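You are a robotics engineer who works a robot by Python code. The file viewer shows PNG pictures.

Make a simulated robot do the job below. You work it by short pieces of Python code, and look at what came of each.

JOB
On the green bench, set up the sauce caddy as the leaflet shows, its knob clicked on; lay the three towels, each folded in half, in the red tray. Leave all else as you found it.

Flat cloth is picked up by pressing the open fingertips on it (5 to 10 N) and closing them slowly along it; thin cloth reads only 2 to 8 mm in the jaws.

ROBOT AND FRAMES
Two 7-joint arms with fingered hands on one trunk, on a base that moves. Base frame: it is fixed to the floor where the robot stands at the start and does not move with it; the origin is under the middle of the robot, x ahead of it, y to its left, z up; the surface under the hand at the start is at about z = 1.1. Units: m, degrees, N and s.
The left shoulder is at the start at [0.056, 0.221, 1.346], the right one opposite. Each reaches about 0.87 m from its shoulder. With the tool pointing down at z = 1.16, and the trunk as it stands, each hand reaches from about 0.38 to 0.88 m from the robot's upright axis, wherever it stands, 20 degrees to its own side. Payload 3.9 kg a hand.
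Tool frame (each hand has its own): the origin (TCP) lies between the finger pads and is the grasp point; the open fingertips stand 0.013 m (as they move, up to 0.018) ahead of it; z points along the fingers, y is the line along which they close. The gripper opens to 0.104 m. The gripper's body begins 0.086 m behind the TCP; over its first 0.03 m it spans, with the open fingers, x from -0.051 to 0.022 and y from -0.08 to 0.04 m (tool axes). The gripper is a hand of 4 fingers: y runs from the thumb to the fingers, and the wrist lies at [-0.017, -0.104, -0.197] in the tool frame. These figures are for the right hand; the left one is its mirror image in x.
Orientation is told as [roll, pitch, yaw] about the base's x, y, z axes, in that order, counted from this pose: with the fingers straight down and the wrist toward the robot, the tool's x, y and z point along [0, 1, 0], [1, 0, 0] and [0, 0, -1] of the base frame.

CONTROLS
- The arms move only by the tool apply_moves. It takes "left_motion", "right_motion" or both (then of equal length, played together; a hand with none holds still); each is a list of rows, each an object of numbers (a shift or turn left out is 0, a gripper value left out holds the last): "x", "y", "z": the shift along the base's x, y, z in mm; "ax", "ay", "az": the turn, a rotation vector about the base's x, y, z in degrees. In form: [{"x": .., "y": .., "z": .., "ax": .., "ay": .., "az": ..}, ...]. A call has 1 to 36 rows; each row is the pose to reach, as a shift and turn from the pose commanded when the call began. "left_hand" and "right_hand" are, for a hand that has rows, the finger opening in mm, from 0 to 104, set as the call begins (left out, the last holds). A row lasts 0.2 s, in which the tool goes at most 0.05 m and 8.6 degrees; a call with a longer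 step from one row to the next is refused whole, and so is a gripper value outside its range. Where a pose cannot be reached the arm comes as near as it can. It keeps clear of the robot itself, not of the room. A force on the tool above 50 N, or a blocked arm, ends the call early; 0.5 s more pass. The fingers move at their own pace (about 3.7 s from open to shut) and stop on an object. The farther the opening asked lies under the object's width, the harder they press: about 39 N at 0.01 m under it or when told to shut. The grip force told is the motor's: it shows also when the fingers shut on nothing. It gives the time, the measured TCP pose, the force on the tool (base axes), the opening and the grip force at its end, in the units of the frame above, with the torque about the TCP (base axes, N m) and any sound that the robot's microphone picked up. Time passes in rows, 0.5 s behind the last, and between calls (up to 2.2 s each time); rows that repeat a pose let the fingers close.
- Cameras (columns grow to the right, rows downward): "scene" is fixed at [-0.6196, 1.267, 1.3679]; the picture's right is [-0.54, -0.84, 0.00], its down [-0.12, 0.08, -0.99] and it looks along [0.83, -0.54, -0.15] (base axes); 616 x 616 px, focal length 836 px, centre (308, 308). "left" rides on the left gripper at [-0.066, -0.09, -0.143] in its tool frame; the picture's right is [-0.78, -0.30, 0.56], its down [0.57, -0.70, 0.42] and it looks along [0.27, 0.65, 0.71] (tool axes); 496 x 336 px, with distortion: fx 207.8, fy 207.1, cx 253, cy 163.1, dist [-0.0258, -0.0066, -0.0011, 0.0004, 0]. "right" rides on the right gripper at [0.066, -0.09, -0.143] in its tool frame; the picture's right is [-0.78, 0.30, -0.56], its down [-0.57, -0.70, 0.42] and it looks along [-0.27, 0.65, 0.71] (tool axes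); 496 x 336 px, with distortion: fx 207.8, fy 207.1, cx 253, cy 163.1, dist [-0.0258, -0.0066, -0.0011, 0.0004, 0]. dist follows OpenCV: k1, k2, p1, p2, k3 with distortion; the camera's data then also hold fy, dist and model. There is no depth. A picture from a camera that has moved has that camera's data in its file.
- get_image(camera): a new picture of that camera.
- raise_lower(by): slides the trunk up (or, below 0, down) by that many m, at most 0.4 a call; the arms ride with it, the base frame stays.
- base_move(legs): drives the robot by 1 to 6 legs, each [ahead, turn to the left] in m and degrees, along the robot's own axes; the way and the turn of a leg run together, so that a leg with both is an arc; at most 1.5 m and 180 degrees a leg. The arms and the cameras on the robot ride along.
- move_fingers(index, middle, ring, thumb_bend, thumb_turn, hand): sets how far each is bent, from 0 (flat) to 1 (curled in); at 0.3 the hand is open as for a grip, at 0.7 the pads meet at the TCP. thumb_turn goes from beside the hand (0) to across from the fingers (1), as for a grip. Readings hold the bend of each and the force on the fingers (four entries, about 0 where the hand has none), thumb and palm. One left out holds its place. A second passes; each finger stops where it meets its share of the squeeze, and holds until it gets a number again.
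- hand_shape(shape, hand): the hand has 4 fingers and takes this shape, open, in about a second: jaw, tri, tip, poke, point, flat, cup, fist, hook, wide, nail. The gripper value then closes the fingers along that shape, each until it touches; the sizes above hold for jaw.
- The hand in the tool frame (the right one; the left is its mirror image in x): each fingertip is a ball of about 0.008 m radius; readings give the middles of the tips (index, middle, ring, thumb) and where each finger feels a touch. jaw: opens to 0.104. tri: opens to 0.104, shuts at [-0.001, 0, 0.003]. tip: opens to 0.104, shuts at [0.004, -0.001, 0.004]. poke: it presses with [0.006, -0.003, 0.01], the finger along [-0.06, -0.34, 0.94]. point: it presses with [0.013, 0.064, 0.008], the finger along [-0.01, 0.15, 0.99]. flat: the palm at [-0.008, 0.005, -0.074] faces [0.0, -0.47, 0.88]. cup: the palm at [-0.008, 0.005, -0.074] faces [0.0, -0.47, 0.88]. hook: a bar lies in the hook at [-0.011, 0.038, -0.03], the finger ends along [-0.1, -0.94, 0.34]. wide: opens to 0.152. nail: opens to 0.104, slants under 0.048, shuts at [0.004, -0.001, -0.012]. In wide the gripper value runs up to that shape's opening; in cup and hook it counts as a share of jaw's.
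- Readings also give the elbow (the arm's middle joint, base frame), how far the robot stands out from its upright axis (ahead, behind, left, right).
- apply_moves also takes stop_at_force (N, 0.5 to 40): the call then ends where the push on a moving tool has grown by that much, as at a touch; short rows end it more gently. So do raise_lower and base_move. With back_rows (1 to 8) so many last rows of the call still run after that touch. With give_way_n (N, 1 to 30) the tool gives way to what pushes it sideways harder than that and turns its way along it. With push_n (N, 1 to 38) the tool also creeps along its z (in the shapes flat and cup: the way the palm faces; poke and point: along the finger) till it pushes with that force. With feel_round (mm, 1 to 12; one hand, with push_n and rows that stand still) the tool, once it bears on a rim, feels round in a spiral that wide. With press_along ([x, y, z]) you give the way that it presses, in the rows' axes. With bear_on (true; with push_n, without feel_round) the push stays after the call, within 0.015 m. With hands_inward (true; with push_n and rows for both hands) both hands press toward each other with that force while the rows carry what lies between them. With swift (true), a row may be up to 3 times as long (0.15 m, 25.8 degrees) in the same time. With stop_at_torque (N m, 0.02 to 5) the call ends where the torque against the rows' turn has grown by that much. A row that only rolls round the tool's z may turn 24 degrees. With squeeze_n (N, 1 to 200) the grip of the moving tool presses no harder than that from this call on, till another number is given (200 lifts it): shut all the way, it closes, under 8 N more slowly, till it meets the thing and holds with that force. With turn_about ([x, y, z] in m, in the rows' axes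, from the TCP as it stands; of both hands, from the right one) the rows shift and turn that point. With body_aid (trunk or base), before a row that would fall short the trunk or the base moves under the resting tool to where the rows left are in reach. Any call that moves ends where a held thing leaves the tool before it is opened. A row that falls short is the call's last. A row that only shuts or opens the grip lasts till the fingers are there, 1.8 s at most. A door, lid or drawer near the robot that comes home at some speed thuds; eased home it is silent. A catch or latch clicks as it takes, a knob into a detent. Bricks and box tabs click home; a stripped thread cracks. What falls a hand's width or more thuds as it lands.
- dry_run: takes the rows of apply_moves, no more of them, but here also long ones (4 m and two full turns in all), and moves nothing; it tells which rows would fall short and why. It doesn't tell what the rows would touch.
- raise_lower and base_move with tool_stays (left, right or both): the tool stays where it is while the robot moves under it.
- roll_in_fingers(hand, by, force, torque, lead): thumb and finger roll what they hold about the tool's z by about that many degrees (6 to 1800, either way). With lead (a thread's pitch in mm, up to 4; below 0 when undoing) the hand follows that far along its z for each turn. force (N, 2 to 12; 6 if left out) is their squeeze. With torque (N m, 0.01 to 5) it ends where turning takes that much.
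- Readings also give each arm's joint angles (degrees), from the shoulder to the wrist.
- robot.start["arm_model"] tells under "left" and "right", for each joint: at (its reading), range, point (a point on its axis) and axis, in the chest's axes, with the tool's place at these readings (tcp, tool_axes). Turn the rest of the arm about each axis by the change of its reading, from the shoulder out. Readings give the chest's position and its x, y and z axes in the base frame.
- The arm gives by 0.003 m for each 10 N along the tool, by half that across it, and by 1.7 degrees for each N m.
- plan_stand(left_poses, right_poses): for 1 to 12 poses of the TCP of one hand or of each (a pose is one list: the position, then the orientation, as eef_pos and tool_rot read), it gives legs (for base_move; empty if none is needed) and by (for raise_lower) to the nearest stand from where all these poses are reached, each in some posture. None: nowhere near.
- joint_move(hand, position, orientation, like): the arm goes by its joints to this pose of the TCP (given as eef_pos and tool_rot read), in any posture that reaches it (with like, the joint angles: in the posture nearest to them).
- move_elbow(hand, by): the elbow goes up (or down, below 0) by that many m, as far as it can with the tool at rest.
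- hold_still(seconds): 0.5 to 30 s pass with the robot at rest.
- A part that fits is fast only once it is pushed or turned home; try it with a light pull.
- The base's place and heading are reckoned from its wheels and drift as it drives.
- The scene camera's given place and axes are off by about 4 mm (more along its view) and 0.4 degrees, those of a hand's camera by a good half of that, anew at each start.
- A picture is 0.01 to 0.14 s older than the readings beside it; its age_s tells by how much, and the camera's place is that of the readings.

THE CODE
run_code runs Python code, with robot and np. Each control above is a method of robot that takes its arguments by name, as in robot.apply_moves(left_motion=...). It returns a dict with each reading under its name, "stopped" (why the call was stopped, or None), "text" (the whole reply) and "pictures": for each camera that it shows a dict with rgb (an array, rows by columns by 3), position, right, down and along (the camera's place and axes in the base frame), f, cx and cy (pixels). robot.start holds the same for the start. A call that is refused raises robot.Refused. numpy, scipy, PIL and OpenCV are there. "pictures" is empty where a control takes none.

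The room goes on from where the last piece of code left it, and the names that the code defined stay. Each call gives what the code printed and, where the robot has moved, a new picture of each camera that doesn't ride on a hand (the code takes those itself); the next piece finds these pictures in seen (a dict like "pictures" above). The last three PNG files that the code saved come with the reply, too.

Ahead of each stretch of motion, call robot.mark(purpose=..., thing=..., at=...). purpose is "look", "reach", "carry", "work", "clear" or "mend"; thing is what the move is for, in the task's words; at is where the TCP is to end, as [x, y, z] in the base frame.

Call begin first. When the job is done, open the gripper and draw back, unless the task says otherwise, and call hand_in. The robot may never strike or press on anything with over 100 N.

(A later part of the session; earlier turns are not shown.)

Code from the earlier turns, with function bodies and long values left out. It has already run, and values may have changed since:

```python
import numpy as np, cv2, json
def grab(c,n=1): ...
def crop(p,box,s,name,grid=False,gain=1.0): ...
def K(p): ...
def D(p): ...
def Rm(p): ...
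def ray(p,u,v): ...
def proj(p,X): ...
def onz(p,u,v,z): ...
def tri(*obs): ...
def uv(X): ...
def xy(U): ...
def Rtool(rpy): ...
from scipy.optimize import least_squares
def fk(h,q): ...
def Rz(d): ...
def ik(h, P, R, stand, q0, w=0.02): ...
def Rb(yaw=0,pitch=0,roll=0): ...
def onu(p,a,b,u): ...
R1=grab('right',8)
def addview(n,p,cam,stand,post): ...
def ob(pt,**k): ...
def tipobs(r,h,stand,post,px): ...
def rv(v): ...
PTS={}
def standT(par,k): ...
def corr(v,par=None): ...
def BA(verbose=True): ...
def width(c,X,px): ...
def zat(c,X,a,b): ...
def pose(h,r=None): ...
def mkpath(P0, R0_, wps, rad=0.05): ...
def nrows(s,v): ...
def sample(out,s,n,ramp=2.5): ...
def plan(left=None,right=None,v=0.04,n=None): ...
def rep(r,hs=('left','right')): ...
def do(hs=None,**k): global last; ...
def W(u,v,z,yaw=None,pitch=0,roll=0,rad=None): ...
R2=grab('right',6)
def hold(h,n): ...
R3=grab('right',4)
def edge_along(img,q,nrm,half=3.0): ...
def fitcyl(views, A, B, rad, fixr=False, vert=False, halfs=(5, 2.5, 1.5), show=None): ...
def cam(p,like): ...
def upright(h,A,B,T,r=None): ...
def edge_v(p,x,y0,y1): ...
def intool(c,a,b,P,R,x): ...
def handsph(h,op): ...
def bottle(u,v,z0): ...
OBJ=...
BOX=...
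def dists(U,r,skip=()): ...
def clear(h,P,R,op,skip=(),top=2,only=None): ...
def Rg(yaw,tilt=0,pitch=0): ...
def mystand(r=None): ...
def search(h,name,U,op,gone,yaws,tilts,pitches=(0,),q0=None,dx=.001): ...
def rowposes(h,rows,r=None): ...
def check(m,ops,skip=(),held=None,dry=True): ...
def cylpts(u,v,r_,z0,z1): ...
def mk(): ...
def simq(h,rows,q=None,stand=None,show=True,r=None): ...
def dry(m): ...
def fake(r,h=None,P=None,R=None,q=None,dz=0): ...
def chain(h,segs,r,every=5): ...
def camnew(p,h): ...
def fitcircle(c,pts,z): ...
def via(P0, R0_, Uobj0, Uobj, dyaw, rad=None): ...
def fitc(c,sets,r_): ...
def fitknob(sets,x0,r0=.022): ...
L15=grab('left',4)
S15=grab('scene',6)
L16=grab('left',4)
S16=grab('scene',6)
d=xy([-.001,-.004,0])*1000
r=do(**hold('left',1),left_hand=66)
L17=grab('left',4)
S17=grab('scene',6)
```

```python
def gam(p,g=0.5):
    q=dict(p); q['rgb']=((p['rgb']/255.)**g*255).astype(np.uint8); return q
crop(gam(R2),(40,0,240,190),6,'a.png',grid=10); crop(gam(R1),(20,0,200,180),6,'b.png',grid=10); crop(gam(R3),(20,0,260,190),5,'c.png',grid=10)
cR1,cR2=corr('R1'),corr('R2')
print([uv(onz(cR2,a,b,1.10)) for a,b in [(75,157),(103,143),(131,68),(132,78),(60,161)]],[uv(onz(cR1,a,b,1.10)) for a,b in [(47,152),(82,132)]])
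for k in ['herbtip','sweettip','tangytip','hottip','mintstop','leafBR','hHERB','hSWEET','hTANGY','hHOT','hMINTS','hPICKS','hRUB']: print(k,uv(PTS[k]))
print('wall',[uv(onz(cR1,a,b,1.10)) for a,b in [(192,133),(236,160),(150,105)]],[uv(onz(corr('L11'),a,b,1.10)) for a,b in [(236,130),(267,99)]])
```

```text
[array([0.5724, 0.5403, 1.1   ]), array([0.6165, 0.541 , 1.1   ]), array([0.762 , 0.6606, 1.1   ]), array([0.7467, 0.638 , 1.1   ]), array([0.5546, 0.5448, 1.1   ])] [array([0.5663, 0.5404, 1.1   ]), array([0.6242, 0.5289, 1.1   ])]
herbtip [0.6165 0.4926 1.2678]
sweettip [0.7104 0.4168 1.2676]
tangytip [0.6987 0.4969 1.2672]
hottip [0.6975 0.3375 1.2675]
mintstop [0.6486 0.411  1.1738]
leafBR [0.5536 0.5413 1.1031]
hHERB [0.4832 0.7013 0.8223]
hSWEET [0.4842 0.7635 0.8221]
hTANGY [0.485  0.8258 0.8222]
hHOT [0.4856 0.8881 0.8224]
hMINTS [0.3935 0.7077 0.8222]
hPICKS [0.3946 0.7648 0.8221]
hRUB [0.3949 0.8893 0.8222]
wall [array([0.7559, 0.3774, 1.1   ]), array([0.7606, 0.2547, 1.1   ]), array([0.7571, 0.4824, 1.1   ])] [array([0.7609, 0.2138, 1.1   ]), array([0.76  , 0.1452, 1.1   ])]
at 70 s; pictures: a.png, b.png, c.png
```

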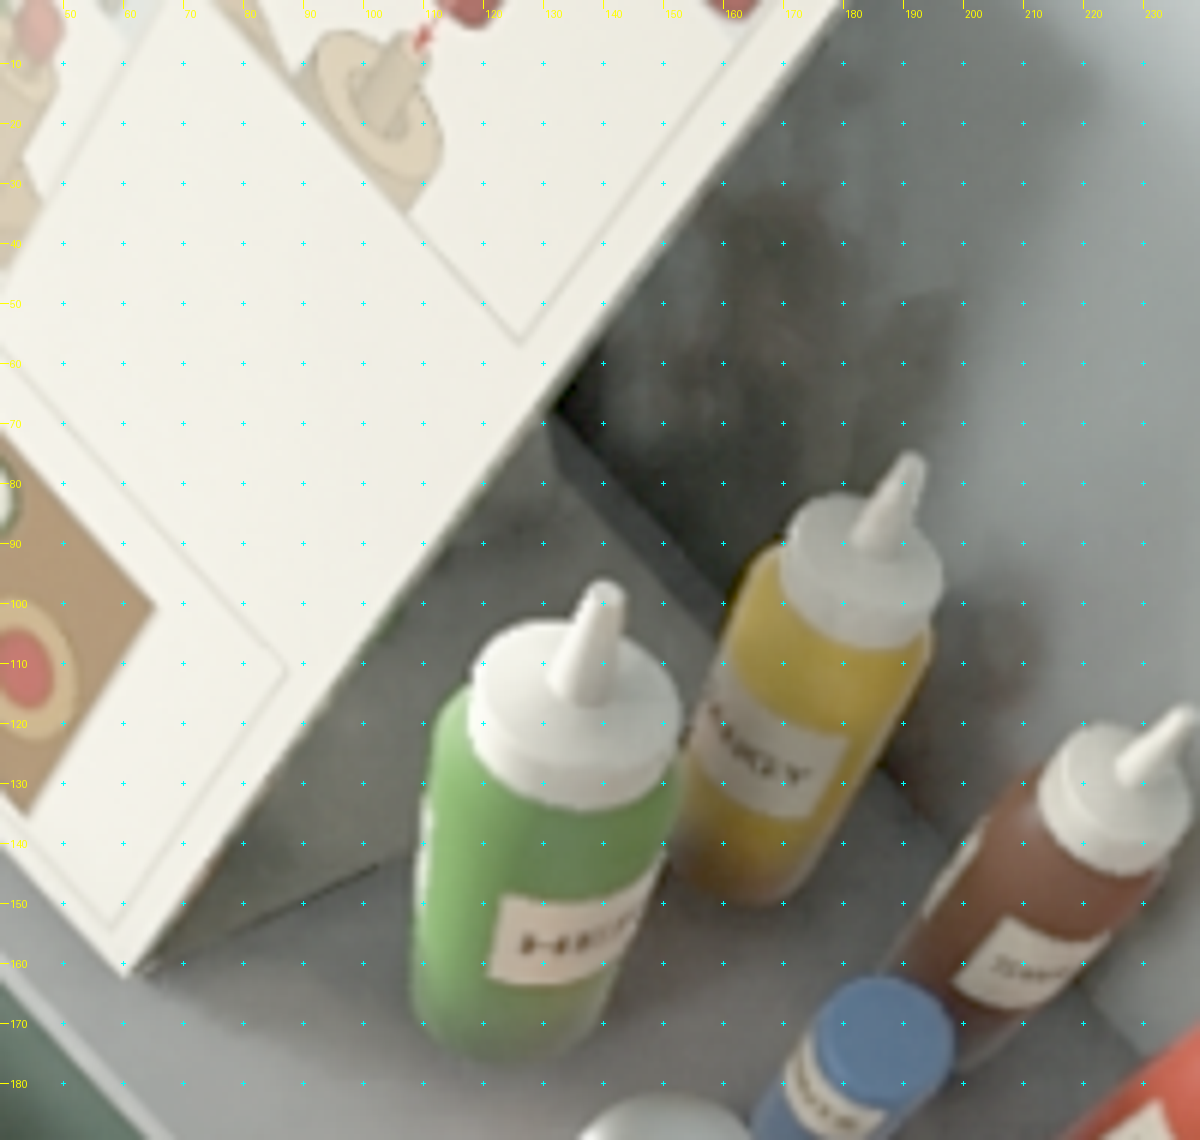

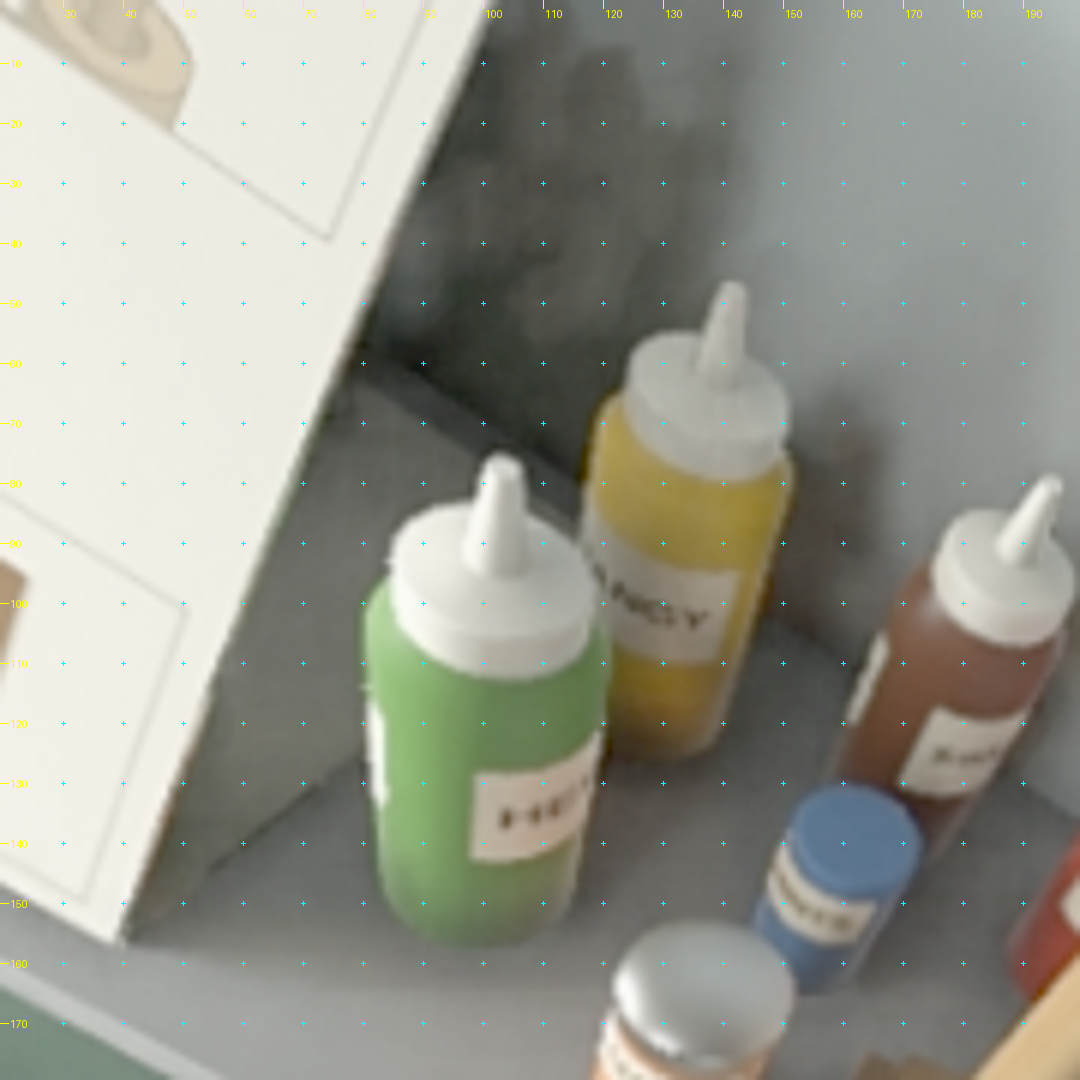

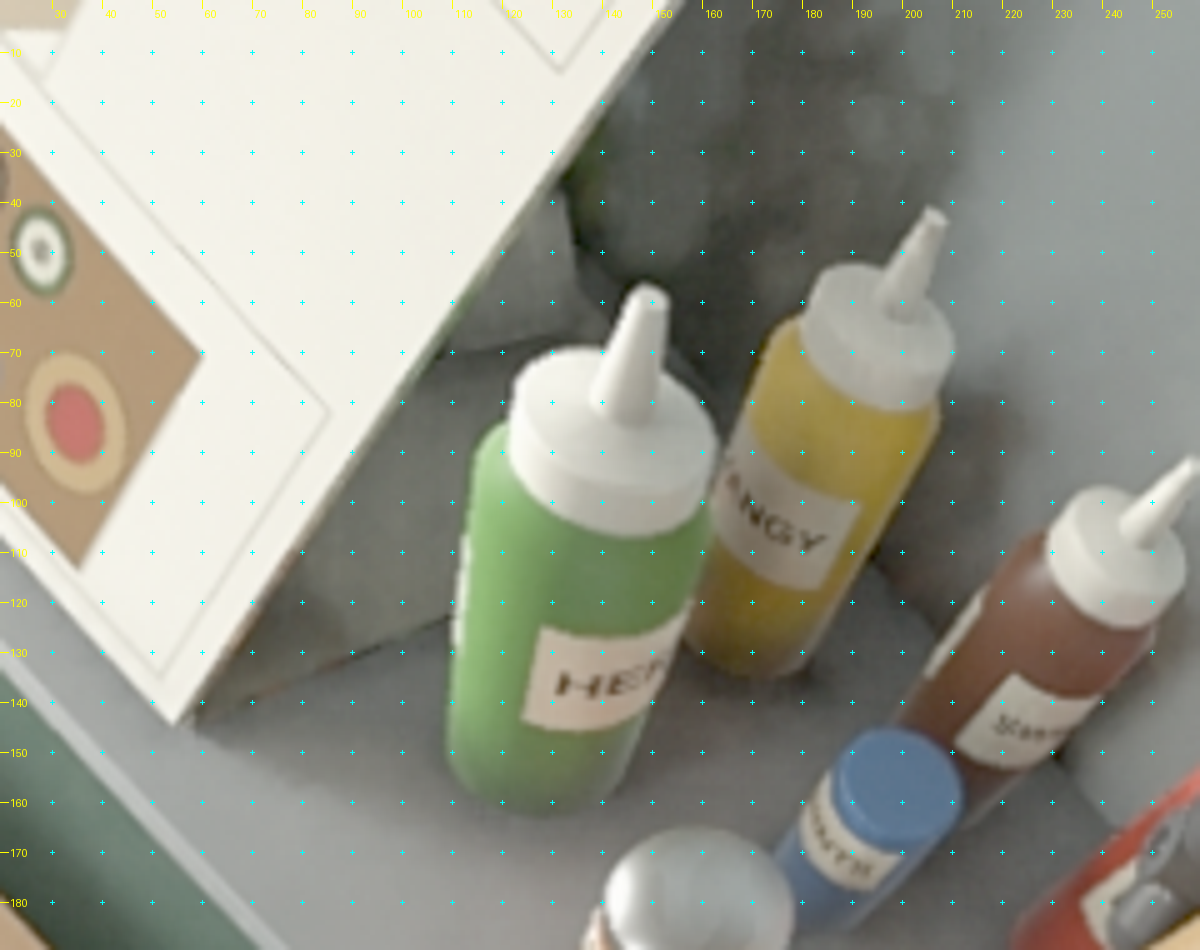

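```python
for k in list(BOX):
    if k.startswith('leaflet'): BOX.pop(k)
for i in range(27):
    z=1.1+i*.01; BOX['leaflet%d'%i]=([.552+(z-1.1)*.551,.540,z],[.552+(z-1.09)*.551+.007,.96,z+.01])
BOX['wall']=([.758,-2,0],[1,2,3])
POS={'herb':(.6165,.4926),'sweet':(.7104,.4168),'tangy':(.6987,.4969),'hot':(.6975,.3375)}
HOLE={'herb':(.4832,.7013),'sweet':(.4842,.7635),'tangy':(.485,.8258),'hot':(.4856,.8881),'mints':(.3935,.7077),'picks':(.3946,.7648),'chili':(.3947,.827),'rub':(.3949,.8893)}
for k,p in POS.items(): OBJ[k]=bottle(*p,1.1)
OBJ['mints']=[(.6486,.411,.0165,1.1,1.174)]; OBJ['rub']=[(.585,.416,.019,1.1,1.185)]
OBJ.pop('knob'); OBJ['post']=[(.4206,.6317,.011,.82,.976),(.4206,.6317,.022,.962,.995)]; OBJ['roll']=[(.414,.637,.0403,.821,.94)]
SPH={}
def fastclear(h,P,R,op,skip):
    if (h,op) not in SPH: SPH[(h,op)]=handsph(h,op)
    C,r,nm=SPH[(h,op)]; U=(np.array(P)+C@R.T)@Rz(7.4); d=dists(U,r,skip); k=min(d,key=lambda k:d[k].min()); return round(float(d[k].min())*1000,1),k,nm[int(d[k].argmin())]
def gp(h,U,R,dx=.001): return xy(U)-R@np.array([dx if h=='left' else -dx,0,0.003])
order=['herb','sweet','tangy','hot']
for i,nm in enumerate(order):
    print(nm); gone=tuple(order[:i+1])
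    for lab,zg,op,tilts in [('cap',1.230,48,(-20,-10,0,10,20)),('body',1.203,56,(-60,-45,-30,30,45,60))]:
        for tilt in tilts:
            o=[]
            for yaw in range(-120,121,10):
                R=Rg(yaw,tilt); o.append((fastclear('left',gp('left',[*POS[nm],zg],R),R,op,gone),yaw))
            o.sort(reverse=True); print('  ',lab,tilt,o[:3])
```

```text
herb
   cap -20 [((9.1, 'leaflet12', 'index'), 120), ((6.3, 'leaflet12', 'index'), 110), ((3.2, 'leaflet13', 'index'), 100)]
   cap -10 [((8.5, 'leaflet12', 'index'), 120), ((6.1, 'leaflet21', 'palm'), -60), ((5.3, 'leaflet12', 'index'), 110)]
   cap 0 [((12.1, 'tangy', 'ring'), -60), ((12.1, 'leaflet12', 'thumb'), -70), ((7.9, 'tangy', 'ring'), -20)]
   cap 10 [((15.5, 'tangy', 'ring'), -60), ((13.1, 'leaflet12', 'thumb'), -70), ((12.2, 'tangy', 'middle'), -10)]
   cap 20 [((17.5, 'leaflet11', 'thumb'), -60), ((13.7, 'tangy', 'ring'), -50), ((13.5, 'tangy', 'ring'), -20)]
   body -60 [((5.8, 'leaflet10', 'index'), 120), ((3.5, 'leaflet10', 'index'), 110), ((0.3, 'leaflet9', 'middle'), 100)]
   body -45 [((4.0, 'leaflet10', 'index'), 120), ((2.2, 'leaflet10', 'index'), 110), ((-1.0, 'leaflet11', 'index'), 100)]
   body -30 [((2.9, 'leaflet10', 'index'), 120), ((0.4, 'leaflet11', 'index'), 110), ((-3.6, 'leaflet11', 'index'), 100)]
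   body 30 [((9.4, 'tangy', 'ring'), -50), ((8.8, 'leaflet9', 'thumb'), -60), ((5.9, 'tangy', 'ring'), -40)]
   body 45 [((13.9, 'leaflet9', 'thumb'), -50), ((10.9, 'tangy', 'ring'), -40), ((9.3, 'tangy', 'ring'), -30)]
   body 60 [((17.7, 'tangy', 'ring'), -40), ((14.9, 'tangy', 'ring'), -30), ((14.0, 'tangy', 'ring'), -20)]
sweet
   cap -20 [((8.8, 'tangy', 'middle'), 90), ((6.6, 'tangy', 'middle'), 80), ((1.4, 'wall', 'index'), 30)]
   cap -10 [((2.6, 'tangy', 'ring'), 70), ((1.3, 'wall', 'index'), 40), ((0.7, 'wall', 'cam'), 80)]
   cap 0 [((1.3, 'tangy', 'ring'), 60), ((0.4, 'wall', 'index'), 50), ((-3.3, 'wall', 'index'), 40)]
   cap 10 [((-0.4, 'wall', 'ring'), -80), ((-3.1, 'leaflet26', 'wrist'), -90), ((-4.8, 'wall', 'index'), 50)]
   cap 20 [((4.4, 'wall', 'ring'), -80), ((2.4, 'leaflet26', 'wrist'), -90), ((-1.2, 'wall', 'ring'), -70)]
   body -60 [((-0.6, 'hot', 'thumb'), 90), ((-5.9, 'hot', 'thumb'), 100), ((-6.5, 'tangy', 'middle'), 80)]
   body -45 [((-1.0, 'hot', 'thumb'), 90), ((-2.9, 'hot', 'thumb'), 100), ((-7.0, 'tangy', 'middle'), 80)]
   body -30 [((-0.6, 'hot', 'thumb'), 90), ((-2.1, 'hot', 'thumb'), 100), ((-2.4, 'hot', 'thumb'), 110)]
   body 30 [((-1.5, 'hot', 'middle'), -80), ((-2.4, 'hot', 'index'), -70), ((-2.5, 'hot', 'middle'), -90)]
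   body 45 [((-2.0, 'hot', 'middle'), -90), ((-3.2, 'tangy', 'thumb'), -100), ((-6.2, 'hot', 'middle'), -80)]
   body 60 [((-1.3, 'hot', 'middle'), -90), ((-4.7, 'tangy', 'thumb'), -100), ((-6.6, 'hot', 'middle'), -80)]
tangy
   cap -20 [((-5.8, 'leaflet18', 'middle'), 100), ((-7.3, 'wall', 'cam'), 110), ((-7.9, 'leaflet15', 'ring'), 90)]
   cap -10 [((-8.4, 'leaflet16', 'ring'), 90), ((-8.9, 'leaflet17', 'ring'), 80), ((-11.0, 'leaflet19', 'ring'), 70)]
   cap 0 [((-2.5, 'leaflet23', 'palm'), 10), ((-3.3, 'leaflet22', 'palm'), 30), ((-3.9, 'leaflet23', 'palm'), 20)]
   cap 10 [((4.5, 'leaflet23', 'palm'), 50), ((4.0, 'wall', 'index'), 40), ((2.5, 'wall', 'index'), 30)]
   cap 20 [((2.6, 'wall', 'ring'), -50), ((0.6, 'wall', 'index'), 50), ((0.1, 'wall', 'index'), 40)]
   body -60 [((8.2, 'leaflet12', 'middle'), 120), ((4.4, 'leaflet12', 'middle'), 110), ((0.6, 'leaflet12', 'middle'), 100)]
   body -45 [((5.7, 'leaflet13', 'middle'), 120), ((2.6, 'leaflet13', 'middle'), 110), ((-1.5, 'leaflet14', 'middle'), 100)]
   body -30 [((3.7, 'leaflet14', 'middle'), 120), ((2.8, 'leaflet15', 'middle'), 110), ((-1.3, 'leaflet12', 'ring'), 100)]
   body 30 [((4.4, 'wall', 'ring'), -50), ((2.2, 'leaflet15', 'thumb'), -60), ((1.8, 'wall', 'ring'), -40)]
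   body 45 [((10.7, 'wall', 'ring'), -50), ((7.2, 'wall', 'ring'), -40), ((7.0, 'leaflet14', 'thumb'), -60)]
   body 60 [((15.7, 'wall', 'ring'), -50), ((13.1, 'wall', 'ring'), -40), ((9.9, 'leaflet13', 'thumb'), -60)]
hot
   cap -20 [((36.7, 'wall', 'index'), 80), ((31.7, 'wall', 'index'), 70), ((26.7, 'wall', 'index'), 60)]
   cap -10 [((29.6, 'wall', 'index'), 70), ((24.2, 'wall', 'index'), 60), ((18.8, 'wall', 'index'), 50)]
   cap 0 [((18.1, 'wall', 'index'), 60), ((13.3, 'wall', 'index'), 50), ((9.6, 'wall', 'index'), 40)]
   cap 10 [((13.5, 'wall', 'wrist'), -90), ((12.5, 'wall', 'ring'), -80), ((8.1, 'wall', 'index'), 50)]
   cap 20 [((29.0, 'wall', 'wrist'), -100), ((23.0, 'wall', 'ring'), -90), ((17.3, 'wall', 'ring'), -80)]
   body -60 [((24.9, 'mints', 'ring'), 120), ((20.9, 'wall', 'index'), 40), ((18.1, 'wall', 'index'), 30)]
   body -45 [((29.3, 'mints', 'ring'), 120), ((22.9, 'wall', 'index'), 50), ((21.8, 'mints', 'ring'), 110)]
   body -30 [((25.8, 'wall', 'index'), 60), ((21.9, 'mints', 'ring'), 100), ((21.7, 'wall', 'cam'), 110)]
   body 30 [((31.6, 'wall', 'ring'), -100), ((24.9, 'wall', 'ring'), -90), ((21.6, 'leaflet25', 'wrist'), -110)]
   body 45 [((36.5, 'wall', 'ring'), -100), ((29.9, 'wall', 'ring'), -90), ((24.3, 'leaflet21', 'wrist'), -110)]
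   body 60 [((30.3, 'wall', 'ring'), -80), ((30.3, 'rub', 'cam'), -90), ((29.8, 'rub', 'cam'), -100)]
at 70 s; pictures: none, as the robot has not moved
```

```python
order=['herb','tangy','sweet','hot']
for i,nm in enumerate(order):
    print(nm); gone=tuple(order[:i+1])
    for k in order: OBJ.pop('in'+k,None)
    for k in order[:i]: OBJ['in'+k]=bottle(*HOLE[k],.792)
    for lab,zg,op,tilts in ([('body',1.198,58,(40,50,60))] if nm=='tangy' else [('cap',1.230,50,(-20,-10,0,10,20))]):
        for tilt in tilts:
            o=[];b=[]
            for yaw in range(-100,101,10):
                R=Rg(yaw,tilt); o.append((fastclear('left',gp('left',[*POS[nm],zg],R),R,op,gone),yaw))
                b.append((min(fastclear('left',gp('left',[*HOLE[nm],zg-.308+dz],R),R,oo,gone) for dz,oo in ((0,op),(0,op-24),(.045,op-24))),yaw))
            o.sort(reverse=True); print('  ',lab,tilt,o[:2],'| board',[(y,int(c[0])) for c,y in b if -70<=y<=70 and y%20==0])
for k in order: OBJ.pop('in'+k,None)
```

```text
herb
   cap -20 [((2.5, 'leaflet13', 'index'), 100), ((0.9, 'leaflet14', 'index'), 90)] | board [(-60, -36), (-40, 7), (-20, 16), (0, 22), (20, 9), (40, 0), (60, 0)]
   cap -10 [((6.1, 'leaflet21', 'palm'), -60), ((4.9, 'leaflet22', 'palm'), -70)] | board [(-60, -5), (-40, 7), (-20, 14), (0, 19), (20, 6), (40, 0), (60, 1)]
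   cap 0 [((12.2, 'tangy', 'ring'), -60), ((11.7, 'leaflet12', 'thumb'), -70)] | board [(-60, 6), (-40, 8), (-20, 12), (0, 16), (20, 4), (40, 0), (60, 3)]
   cap 10 [((15.4, 'tangy', 'ring'), -60), ((12.7, 'leaflet11', 'thumb'), -70)] | board [(-60, 14), (-40, 12), (-20, 14), (0, 12), (20, 2), (40, 0), (60, -6)]
   cap 20 [((17.1, 'leaflet11', 'thumb'), -60), ((13.3, 'tangy', 'ring'), -50)] | board [(-60, 16), (-40, 20), (-20, 18), (0, 8), (20, 0), (40, -1), (60, -23)]
tangy
   body 40 [((-3.8, 'sweet', 'middle'), -70), ((-3.9, 'leaflet15', 'thumb'), -80)] | board [(-60, 34), (-40, 33), (-20, 30), (0, 1), (20, -12), (40, -13), (60, -66)]
   body 50 [((-2.8, 'sweet', 'middle'), -70), ((-4.5, 'leaflet14', 'thumb'), -80)] | board [(-60, 33), (-40, 26), (-20, 18), (0, -23), (20, -29), (40, -30), (60, -66)]
   body 60 [((-4.4, 'sweet', 'middle'), -70), ((-5.1, 'leaflet13', 'thumb'), -80)] | board [(-60, 29), (-40, 21), (-20, 9), (0, -37), (20, -57), (40, -32), (60, -39)]
sweet
   cap -20 [((13.9, 'hot', 'thumb'), 70), ((13.3, 'wall', 'index'), 60)] | board [(-60, -37), (-40, 6), (-20, 16), (0, 8), (20, -7), (40, -11), (60, -9)]
   cap -10 [((12.7, 'hot', 'thumb'), 70), ((10.8, 'wall', 'index'), 60)] | board [(-60, -6), (-40, 6), (-20, 14), (0, 8), (20, -3), (40, -11), (60, -9)]
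   cap 0 [((4.9, 'wall', 'index'), 60), ((-0.0, 'wall', 'index'), 50)] | board [(-60, -1), (-40, 7), (-20, 11), (0, 9), (20, -1), (40, -8), (60, -8)]
   cap 10 [((-0.5, 'wall', 'ring'), -80), ((-3.1, 'leaflet26', 'wrist'), -90)] | board [(-60, -4), (-40, 6), (-20, 13), (0, 11), (20, 1), (40, -8), (60, -7)]
   cap 20 [((4.2, 'wall', 'ring'), -80), ((2.4, 'leaflet26', 'wrist'), -90)] | board [(-60, -6), (-40, 4), (-20, 14), (0, 13), (20, 3), (40, -6), (60, -23)]
hot
   cap -20 [((36.4, 'wall', 'index'), 80), ((31.3, 'wall', 'index'), 70)] | board [(-60, -11), (-40, 6), (-20, 15), (0, 20), (20, 27), (40, 17), (60, 8)]
   cap -10 [((29.3, 'wall', 'index'), 70), ((23.7, 'wall', 'index'), 60)] | board [(-60, -2), (-40, 5), (-20, 13), (0, 18), (20, 22), (40, 17), (60, 6)]
   cap 0 [((17.8, 'wall', 'index'), 60), ((12.9, 'wall', 'index'), 50)] | board [(-60, -1), (-40, 6), (-20, 10), (0, 18), (20, 17), (40, 17), (60, 4)]
   cap 10 [((13.5, 'wall', 'wrist'), -90), ((12.4, 'wall', 'ring'), -80)] | board [(-60, -4), (-40, 6), (-20, 12), (0, 16), (20, 15), (40, 13), (60, -8)]
   cap 20 [((29.0, 'wall', 'wrist'), -100), ((22.9, 'wall', 'ring'), -90)] | board [(-60, -6), (-40, 3), (-20, 14), (0, 15), (20, 15), (40, 10), (60, -23)]
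at 70 s; pictures: none, as the robot has not moved
```

```python
order=['herb','sweet','tangy','hot']
def spread(R):
    z=[(R@np.array(p))[2] for p in ([-.009,.022,.004],[.011,.023,.004],[0,-.023,.003])]; return (max(z)-min(z))*1000
for i,nm in [(1,'sweet'),(2,'tangy')]:
    gone=tuple(order[:i+1]); o=[]
    for tilt in range(-35,36,5):
        for pitch in (-12,-8,-4,0,4,8,12):
            if spread(Rg(0,tilt,pitch))>11: continue
            for yaw in (list(range(-95,-34,5))+list(range(20,106,5))):
                R=Rg(yaw,tilt,pitch); o.append((fastclear('left',gp('left',[*POS[nm],1.231],R),R,47,gone),yaw,tilt,pitch,round(spread(R),1)))
    o.sort(reverse=True); print(nm)
    for lim in (11,8,5):
        print(' ',lim,[a for a in o if a[4]<=lim and a[1]<0][:2]); print(' ',lim,[a for a in o if a[4]<=lim and a[1]>0][:3])
print(Rg(0,0,10)[:,2])
```

```text
sweet
  11 [((10.8, 'hot', 'middle'), -95, 30, 4, np.float64(9.9)), ((10.8, 'hot', 'middle'), -95, 25, 4, np.float64(8.4))]
  11 [((12.9, 'hot', 'thumb'), 105, -30, 4, np.float64(10.1)), ((12.1, 'tangy', 'middle'), 100, -30, 4, np.float64(10.1)), ((11.8, 'tangy', 'middle'), 100, -25, 4, np.float64(8.5))]
  8 [((9.4, 'wall', 'ring'), -90, 20, 4, np.float64(7.0)), ((8.7, 'leaflet26', 'wrist'), -95, 20, 4, np.float64(7.0))]
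  8 [((9.7, 'tangy', 'middle'), 90, -20, 0, np.float64(6.8)), ((9.4, 'hot', 'thumb'), 80, -15, -4, np.float64(5.1)), ((9.4, 'hot', 'thumb'), 80, -20, -4, np.float64(6.8))]
  5 [((-0.4, 'wall', 'ring'), -80, 10, 0, np.float64(3.5)), ((-0.4, 'leaflet26', 'wrist'), -85, 10, 0, np.float64(3.5))]
  5 [((7.7, 'tangy', 'ring'), 75, -10, -4, np.float64(3.7)), ((6.4, 'tangy', 'ring'), 75, -10, 0, np.float64(3.5)), ((5.5, 'tangy', 'ring'), 70, -5, -4, np.float64(2.9))]
tangy
  11 [((8.2, 'wall', 'ring'), -40, 30, -8, np.float64(10.2)), ((7.6, 'wall', 'ring'), -35, 30, -8, np.float64(10.2))]
  11 [((10.4, 'wall', 'index'), 25, 10, -12, np.float64(10.4)), ((10.2, 'wall', 'index'), 35, 10, -12, np.float64(10.4)), ((10.1, 'wall', 'index'), 30, 10, -12, np.float64(10.4))]
  8 [((3.7, 'wall', 'ring'), -45, 20, -4, np.float64(6.9)), ((2.8, 'wall', 'ring'), -50, 20, 0, np.float64(6.8))]
  8 [((8.4, 'leaflet22', 'ring'), 45, 10, -8, np.float64(7.2)), ((8.3, 'wall', 'index'), 40, 10, -8, np.float64(7.2)), ((7.7, 'wall', 'index'), 35, 10, -8, np.float64(7.2))]
  5 [((-3.4, 'wall', 'ring'), -35, 10, -4, np.float64(4.1)), ((-3.8, 'leaflet23', 'palm'), -40, 10, -4, np.float64(4.1))]
  5 [((6.9, 'leaflet23', 'ring'), 45, 10, -4, np.float64(4.1)), ((6.2, 'wall', 'index'), 40, 10, -4, np.float64(4.1)), ((5.8, 'leaflet22', 'ring'), 50, 10, -4, np.float64(4.1))]
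[-0.1722 -0.0224 -0.9848]
at 70 s; pictures: none, as the robot has not moved
```

```python
Rh=Rg(-58,14); Ph=gp('left',[*POS['herb'],1.230],Rh)
Pl,Rl=pose('left')
for k,w in {'a':[(Pl+[0,0,.09],Rl,.04),(xy([.44,.54,1.16]),Rg(-30,5),.08),(xy([.52,.49,1.31]),Rg(-52,12),.08),(Ph+[0,0,.085],Rh,.03),(Ph+[0,0,.05],Rh)],
 'b':[(Pl+[0,0,.09],Rl,.04),(xy([.45,.44,1.13]),Rg(-20,5),.08),(xy([.52,.42,1.30]),Rg(-45,10),.08),(Ph+[0,0,.085],Rh,.03),(Ph+[0,0,.05],Rh)]}.items():
    m=plan(left=w); print(k); check(m,dict(left=56)); simq('left',m['left_motion'])
```

```text
a
left 16 rows; clearance [(0, 3.5, 'post', 'middle'), (1, 3.5, 'post', 'middle'), (15, 24.5, 'herb', 'thumb')]
hand-hand min 0.507
every row is in reach
   0 [-29.  55. -27. 112. -11. -33.  66.] 0.0 [0.02 0.75 1.32]
   4 [-29.  91. -27. 134.  -3. -34.  81.] 0.0 [0.1  0.81 1.47]
   8 [-22. 125. -13. 142.  15. -17.  78.] 0.0 [0.18 0.76 1.63]
   12 [-25. 145.   5. 118.   1.  14.  99.] 0.0 [0.22 0.69 1.69]
   15 [-46. 145.  22. 105.  -3.  16.  97.] 0.0 [0.26 0.69 1.65]
b
left 17 rows; clearance [(0, 3.5, 'post', 'middle'), (1, 3.5, 'post', 'middle'), (16, 24.5, 'herb', 'thumb')]
hand-hand min 0.449
every row is in reach
   0 [-30.  55. -27. 112. -11. -33.  66.] 0.0 [0.02 0.75 1.32]
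   4 [-19.  80. -36. 134.  -4. -46.  77.] 0.0 [0.1  0.81 1.41]
   8 [ -5.  43. -31. 142.  12. -78.  27.] 0.0 [0.13 0.71 1.26]
   12 [ 20.  37. -13. 135.  44. -95.  -0.] 0.0 [0.25 0.68 1.27]
   16 [ 23.  39.  -7. 120.  53. -88. -22.] 0.0 [0.26 0.68 1.29]
at 70 s; pictures: scene
```

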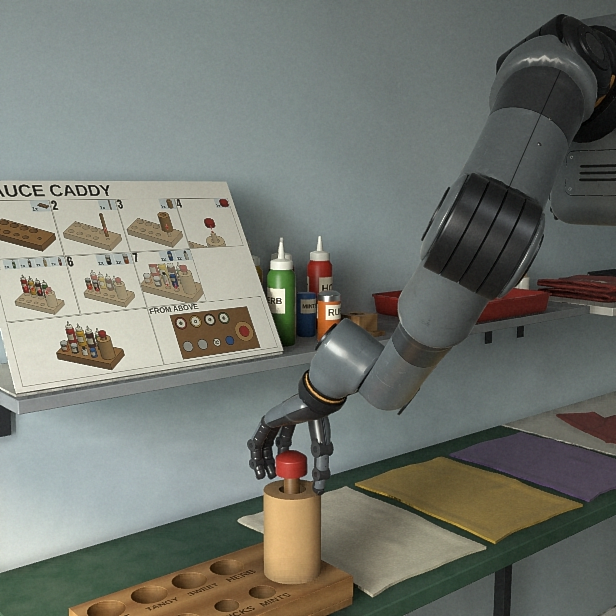

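```python
last=robot.move_elbow(hand='left',by=-0.08); rep(last,['left'])
Pl,Rl=pose('left')
for k,w in {'a':[(Pl+xy([.003,.004,.09]),Rl,.04),(xy([.44,.54,1.16]),Rg(-30,5),.08),(xy([.52,.49,1.31]),Rg(-52,12),.08),(Ph+[0,0,.085],Rh,.03),(Ph+[0,0,.05],Rh)],
 'b':[(Pl+xy([.003,.004,.09]),Rl,.04),(xy([.455,.47,1.14]),Rg(-25,5),.08),(xy([.53,.45,1.30]),Rg(-48,10),.08),(Ph+[0,0,.085],Rh,.03),(Ph+[0,0,.05],Rh)]}.items():
    m=plan(left=w); print(k); check(m,dict(left=60)); simq('left',m['left_motion'])
```

```text
t 71.1 stopped: None

left uv [0.4174 0.6262 0.9569] rot [0.8, -1.5, 9.3] F [-0.4, 0.0, -0.5] T [-0.01, -0.1, 0.0] gap 0.0666 grip 0.2 ff [0.0, 0.0, 0.0, 0.0, 0.1, 0.0]
   q [-33.8, 20.5, -7.8, 113.2, 4.7, -39.8, 16.3] elbow [-0.03  0.62  1.24] tips [[-0.011, 0.0404, 0.0041], [0.0104, 0.0402, 0.0041], [0.0336, 0.0413, 0.0009], [-0.0001, -0.0418, 0.0024]]
chest [-0.0079, 0.3044, 1.4801]
a
left 16 rows; clearance [(0, 5.0, 'post', 'middle'), (1, 6.0, 'post', 'middle')]
hand-hand min 0.508
every row is in reach
   0 [-34.  22.  -8. 115.   5. -41.  18.] 0.0 [-0.03  0.62  1.25]
   4 [-36.  48.  -8. 136.  16. -51.  27.] 0.0 [-0.01  0.73  1.32]
   8 [-21. 125. -14. 142.  16. -17.  77.] 0.0 [0.18 0.76 1.62]
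   12 [-25. 145.   5. 118.   1.  14.  98.] 0.0 [0.22 0.69 1.69]
   15 [-46. 145.  22. 105.  -2.  16.  96.] 0.0 [0.26 0.69 1.66]
b
left 16 rows; clearance [(0, 5.0, 'post', 'middle'), (1, 6.0, 'post', 'middle')]
hand-hand min 0.479
every row is in reach
   0 [-34.  22.  -8. 115.   5. -41.  18.] 0.0 [-0.03  0.63  1.25]
   4 [-32.  33. -11. 135.   9. -59.  19.] 0.0 [-0.01  0.67  1.26]
   8 [ -8.  23. -17. 141.  17. -87.  -0.] 0.0 [0.11 0.63 1.21]
   12 [ 22.  32.  -5. 129.  47. -98. -14.] 0.0 [0.26 0.66 1.27]
   15 [ 23.  30.  -3. 119.  48. -94. -27.] 0.0 [0.27 0.65 1.26]
at 71 s; pictures: scene
```

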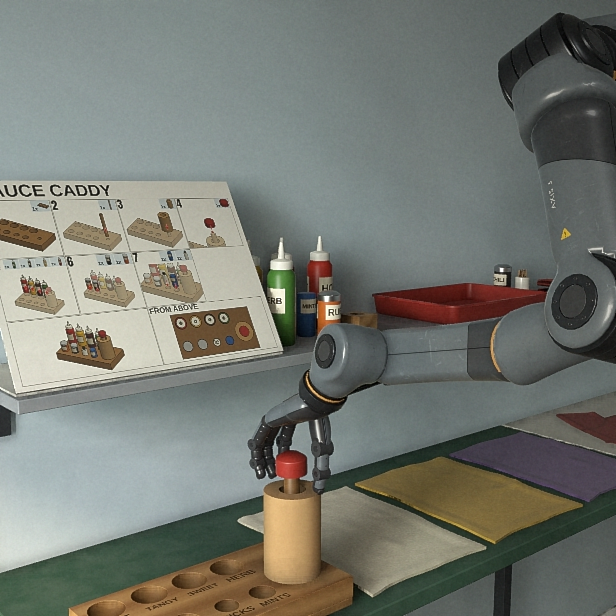

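```python
w=[(Pl+xy([.003,.004,.085]),Rl,.04),(xy([.445,.47,1.11]),Rg(-35,0),.07),(xy([.49,.44,1.23]),Rg(-55,0),.07),(xy([.57,.47,1.315]),Rg(-58,8),.05),(Ph+[0,0,.085],Rh,.02),(Ph+[0,0,.055],Rh)]
m=plan(left=w); check(m,dict(left=60)); o=simq('left',m['left_motion']); print(max(a[0][3] for a in o))
```

```text
left 17 rows; clearance [(0, 5.0, 'post', 'middle'), (1, 6.1, 'post', 'middle')]
hand-hand min 0.477
every row is in reach
   0 [-34.  22.  -8. 115.   5. -41.  18.] 0.0 [-0.03  0.63  1.25]
   4 [-32.  40. -12. 134.  15. -53.  19.] 0.0 [-0.01  0.7   1.28]
   8 [-12.  41. -16. 140.  36. -72.   1.] 0.0 [0.09 0.71 1.26]
   12 [ 17.  49.  -9. 132.  64. -85.  -7.] 0.0 [0.23 0.72 1.31]
   16 [ 24.  49. -11. 120.  60. -81. -17.] 0.0 [0.26 0.72 1.32]
139.7850302801463
at 71 s; pictures: scene
```

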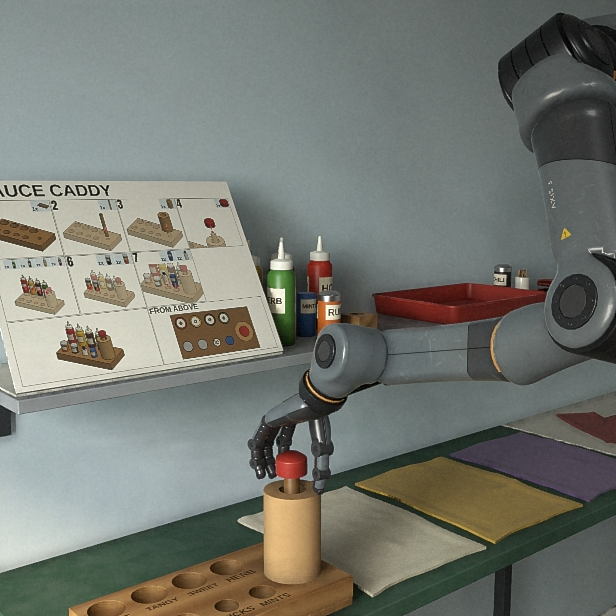

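```python
G={'herb':(-58,14,0),'sweet':(85,-20,-2),'tangy':(40,10,-7),'hot':(55,-10,0)}
s0=mystand()
for back in (0,.04,.06):
    d=Rz(s0[2])@np.array([-back,0,0]); stand=(s0[0]+d[0],s0[1]+d[1],s0[2],s0[3]); print('back',back)
    for k,g in G.items():
        R=Rg(*g); 
        for dz in (0,.06):
            q,e,pts=ik('left',gp('left',[*POS[k],1.23+dz],R),R,stand,[40,25,-20,90,20,-80,40]); print('  ',k,dz,np.round(q),round(e,1))
    for k,z,g in [('hot',.922,(0,-10,0)),('rub',.865,(10,0,0))]:
        R=Rg(*g); q,e,pts=ik('left',gp('left',[*HOLE[k],z],R),R,stand,[-10,30,10,80,20,-50,0]); print('   hole',k,np.round(q),round(e,1))
```

```text
back 0
   herb 0 [ 18.  42. -12. 118.  52. -79. -23.] 0.0
   herb 0.06 [ 24.  41.  -7. 120.  55. -88. -21.] 0.0
   sweet 0 [  45.    5.  -27.   72.  -19. -112.  118.] 0.0
   sweet 0.06 [  49.   -4.  -14.   72.  -34. -113.  106.] 0.0
   tangy 0 [  40.   22.  -31.   86.   -6. -105.   66.] 0.0
   tangy 0.06 [  45.   23.  -28.   88.   -4. -111.   62.] 0.0
   hot 0 [  46.    4.  -31.   77.  -10. -106.   95.] 0.0
   hot 0.06 [  51.    4.  -29.   79.   -8. -113.   92.] 0.0
   hole hot [  3.  34.  29.  54.  64. -56. -49.] 0.0
   hole rub [-16.  30.  18.  69.  57. -34. -34.] 0.0
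back 0.04
   herb 0 [ 25.  40. -14. 109.  53. -78. -25.] 0.0
   herb 0.06 [ 30.  40. -10. 111.  55. -86. -24.] 0.0
   sweet 0 [  53.    5.  -28.   60.  -13. -107.  121.] 0.0
   sweet 0.06 [  57.    6.  -26.   62.  -12. -112.  117.] 0.0
   tangy 0 [ 47.  21. -32.  74.  -4. -99.  66.] 0.0
   tangy 0.06 [  52.   22.  -30.   77.   -1. -105.   63.] 0.0
   hot 0 [  53.    4.  -31.   65.   -6. -101.   96.] 0.0
   hot 0.06 [  58.    5.  -29.   68.   -4. -107.   93.] 0.0
   hole hot [ 13.  37.  27.  43.  63. -54. -51.] 0.0
   hole rub [-10.  31.  16.  64.  55. -34. -31.] 0.0
back 0.06
   herb 0 [ 28.  39. -15. 104.  53. -77. -27.] 0.0
   herb 0.06 [ 33.  39. -11. 106.  55. -85. -25.] 0.0
   sweet 0 [  57.    6.  -30.   52.   -9. -103.  123.] 0.0
   sweet 0.06 [  62.    7.  -27.   55.   -9. -109.  119.] 0.0
   tangy 0 [ 50.  20. -33.  68.  -2. -96.  67.] 0.0
   tangy 0.06 [  55.   22.  -31.   70.    0. -102.   63.] 0.0
   hot 0 [ 57.   4. -32.  58.  -3. -97.  97.] 0.0
   hot 0.06 [  62.    5.  -30.   61.   -2. -103.   94.] 0.0
   hole hot [ 19.  38.  25.  33.  64. -52. -54.] 0.1
   hole rub [ -6.  31.  16.  61.  54. -34. -31.] 0.0
at 71 s; pictures: none, as the robot has not moved
```

```python
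r=do(**plan(left=[(Pl+xy([.003,.004,.03]),Rl,.02),(Pl+xy([.012,-.004,.095]),Rl)],v=0.035))
robot.mark(purpose='reach',thing='HERB bottle',at=Ph.round(3).tolist())
last=robot.base_move(legs=[[-0.04,0]]); rep(last); print(last['robot x, y, heading'])
L18=grab('left',6); S18=grab('scene',6)
crop(L18,(150,60,450,336),4,'b.png',grid=10,gain=1.1)
w=[(xy([.44,.52,1.13]),Rg(-25,4),.07),(xy([.50,.47,1.25]),Rg(-48,10),.07),(xy([.57,.48,1.315]),Rg(-56,13),.05),(Ph+[0,0,.08],Rh,.02),(Ph+[0,0,.055],Rh)]
m=plan(left=w); check(m,dict(left=60)); o=simq('left',m['left_motion']); print(max(a[0][3] for a in o))
```

```text
t 72.4 stopped: None
left joints allow a turn about the tool's z of: [240.0, -50.0]
left uv [0.4296 0.6224 1.052 ] rot [0.8, -1.5, 9.4] F [-0.2, -0.3, -0.3] T [0.02, -0.03, 0.01] gap 0.0666 grip 0.1 ff [0.1, 0.1, 0.0, 0.1, 0.1, 0.1]
   q [-34.6, 24.4, -4.6, 129.4, 8.5, -54.8, 17.9] elbow [-0.03  0.64  1.25] tips [[-0.011, 0.0404, 0.0041], [0.0104, 0.0402, 0.0041], [0.0336, 0.0413, 0.0009], [-0.0001, -0.0418, 0.0024]]
chest [-0.0077, 0.3054, 1.4793]
t 73.9 stopped: None

left uv [0.3843 0.6256 1.0536] rot [0.8, -1.8, 9.4] F [-0.3, 0.1, 0.6] T [-0.01, 0.01, 0.0] gap 0.0666 grip 0.1 ff [0.0, 0.0, 0.0, 0.1, 0.1, 0.1]
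   q [-34.6, 24.5, -4.6, 129.4, 8.5, -54.8, 17.9] elbow [-0.07  0.64  1.25] tips [[-0.011, 0.0404, 0.0041], [0.0104, 0.0402, 0.0041], [0.0336, 0.0413, 0.0009], [-0.0001, -0.0418, 0.0024]]
right uv [ 0.4528 -0.1685  1.3037] rot [0.2, -0.4, -14.4] F [-0.4, 0.0, 0.0] T [0.0, -0.04, 0.0] gap 0.0428 grip 0.1 ff [0.0, 0.0, 0.1, 0.1, 0.0, 0.0]
   q [66.6, 118.1, -77.8, 110.1, -93.1, 43.3, -144.8] elbow [ 0.03 -0.19  1.59] tips [[0.0084, 0.0291, 0.0043], [-0.0111, 0.0305, 0.0046], [-0.0319, 0.0287, 0.0004], [0.0001, -0.0308, 0.0019]]
chest [-0.0552, 0.3024, 1.4796]
[-0.0512, 0.3032, 4.1]
left 14 rows; clearance []
hand-hand min 0.502
every row is in reach
   0 [-34.  25.  -5. 130.   9. -56.  17.] 0.0 [-0.07  0.64  1.25]
   4 [-16.  29. -11. 135.  20. -73.   3.] 0.0 [0.02 0.66 1.23]
   8 [ 13.  38. -10. 131.  44. -88.  -7.] 0.0 [0.17 0.69 1.26]
   12 [ 32.  42. -12. 109.  57. -84. -23.] 0.0 [0.25 0.69 1.32]
   13 [ 31.  42. -12. 109.  57. -83. -23.] 0.0 [0.25 0.69 1.31]
135.43553869372897
at 74 s; pictures: scene, b.png
```

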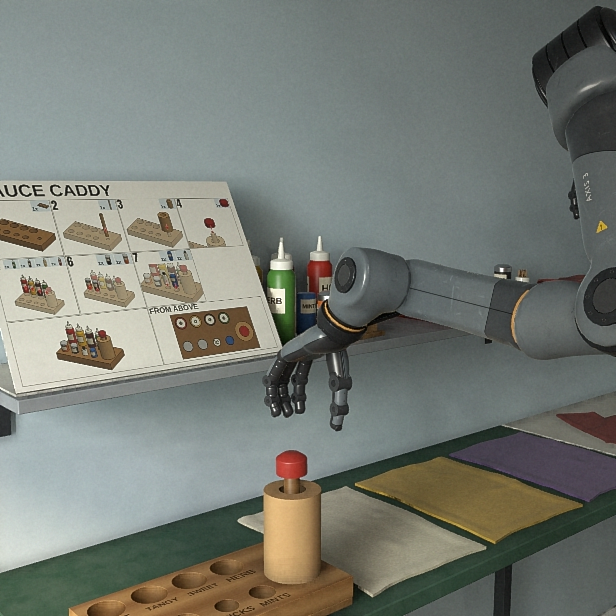

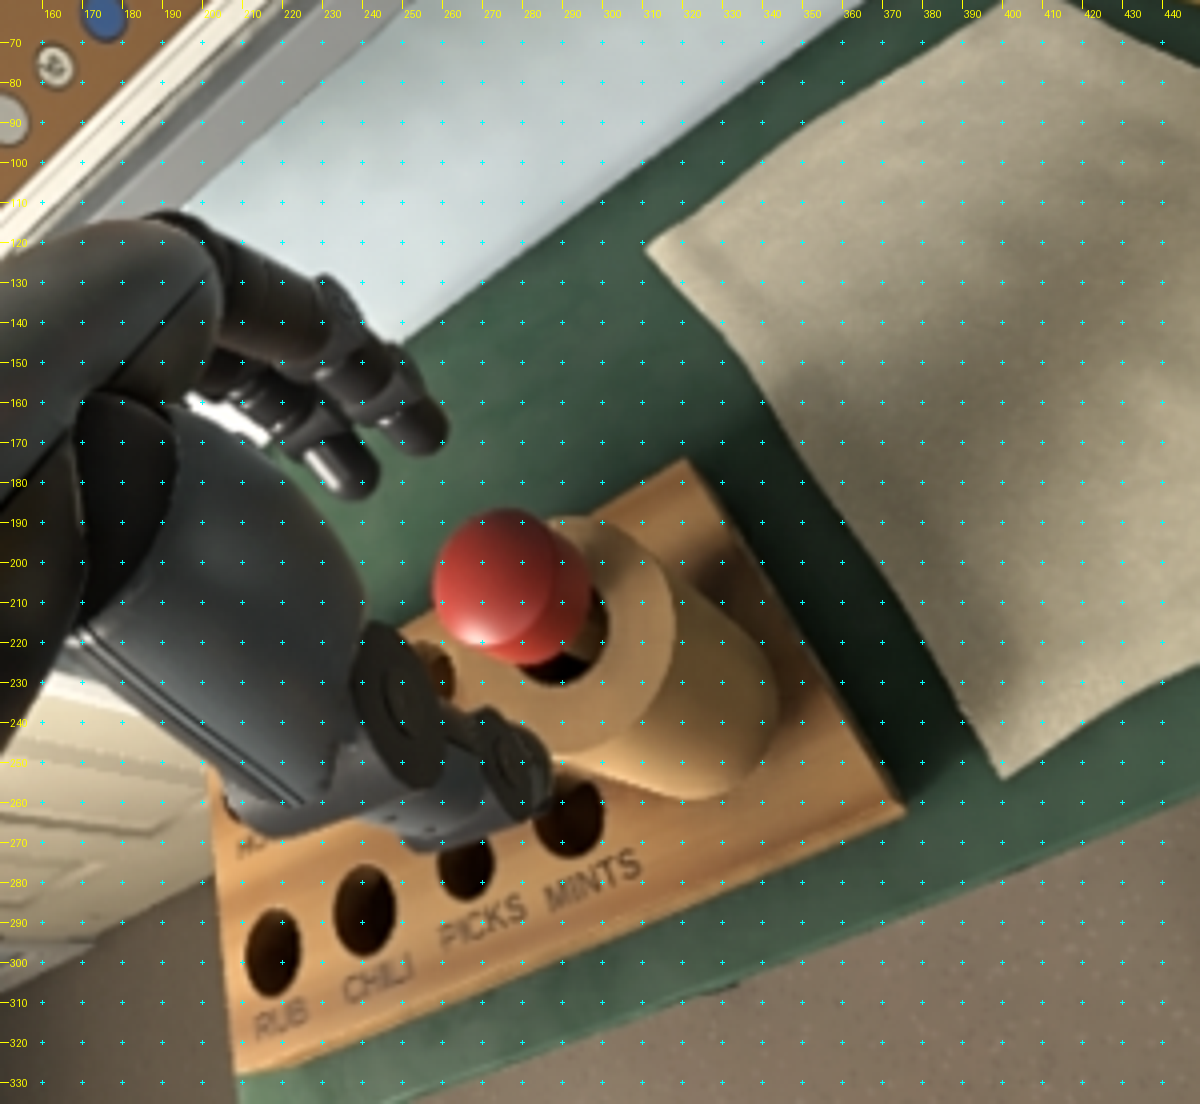

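```python
def register(p,h,obs,rs=0.25,ts=.005):
    c=camnew(p,h)
    def mk(x):
        q=dict(c); q['position']=c['position']+x[:3]; q['right'],q['down'],q['along']=(rv(x[3:])@Rm(c).T).T; return q
    X=np.array([PTS[k] if isinstance(k,str) else k for k in obs]); Q=np.array(list(obs.values()),float)
    s=least_squares(lambda x:np.r_[((np.atleast_2d(proj(mk(x),X))-Q)/.5).ravel(),x[:2]/ts,x[2]/.002,x[3:]/np.radians(rs)],np.zeros(6),x_scale=.002)
    off=s.x[:3]+np.cross(s.x[3:],X.mean(0)-c['position'])
    print('true minus told (uv, mm)',(uv(off)*1000).round(1),'rot',np.degrees(s.x[3:]).round(2),'res',(s.fun[:-6]*.5).round(1)); return mk(s.x),off
PTS['hCHILI']=xy([*HOLE['chili'],.8222])
c18,off=register(L18,'left',{'bFR':(320.7,173.7),'bNR':(375,261.5),'hRUB':(217.8,297.5),'hCHILI':(240.7,287),'wNL':(400.3,254.3),'wFL':(310.5,122)})
c_,r_=fitcircle(c18,[(318,216),(314,200),(304,191),(295,188.7),(314,233),(303,244),(292,247.5)],.9405); print('roll',uv(c_),r_)
r=do(**m,left_hand=56)
L19=grab('left',6); S19=grab('scene',4)
crop(L19,(100,40,420,336),4,'b.png',grid=10,gain=1.1); crop(S19,(220,150,360,350),5,'c.png',grid=10,gain=1.3)
```

```text
true minus told (uv, mm) [ 1.  -1.2 -0.7] rot [-0.11  0.18  0.14] res [ 0.5  0.3 -1.2 -1.3 -0.   0.7  0.1  0.3  0.5  0.5  0.6 -0.3]
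roll [0.4167 0.6384 0.9405] 0.03985561888008541
t 77.0 stopped: None
left joints allow a turn about the tool's z of: [170.0, -150.0]
left uv [0.6192 0.4916 1.2861] rot [14.1, 0.3, -50.6] F [0.0, 0.4, 0.5] T [-0.04, 0.05, -0.02] gap 0.0556 grip 0.0 ff [0.0, 0.1, 0.0, 0.0, 0.0, 0.1]
   q [30.9, 43.0, -13.0, 109.5, 56.9, -82.5, -22.4] elbow [0.25 0.69 1.32] tips [[-0.0097, 0.0357, 0.004], [0.011, 0.0365, 0.004], [0.0335, 0.0359, 0.0005], [0.0004, -0.0357, 0.0036]]
chest [-0.0495, 0.3028, 1.48]
at 77 s; pictures: scene, b.png, c.png
```

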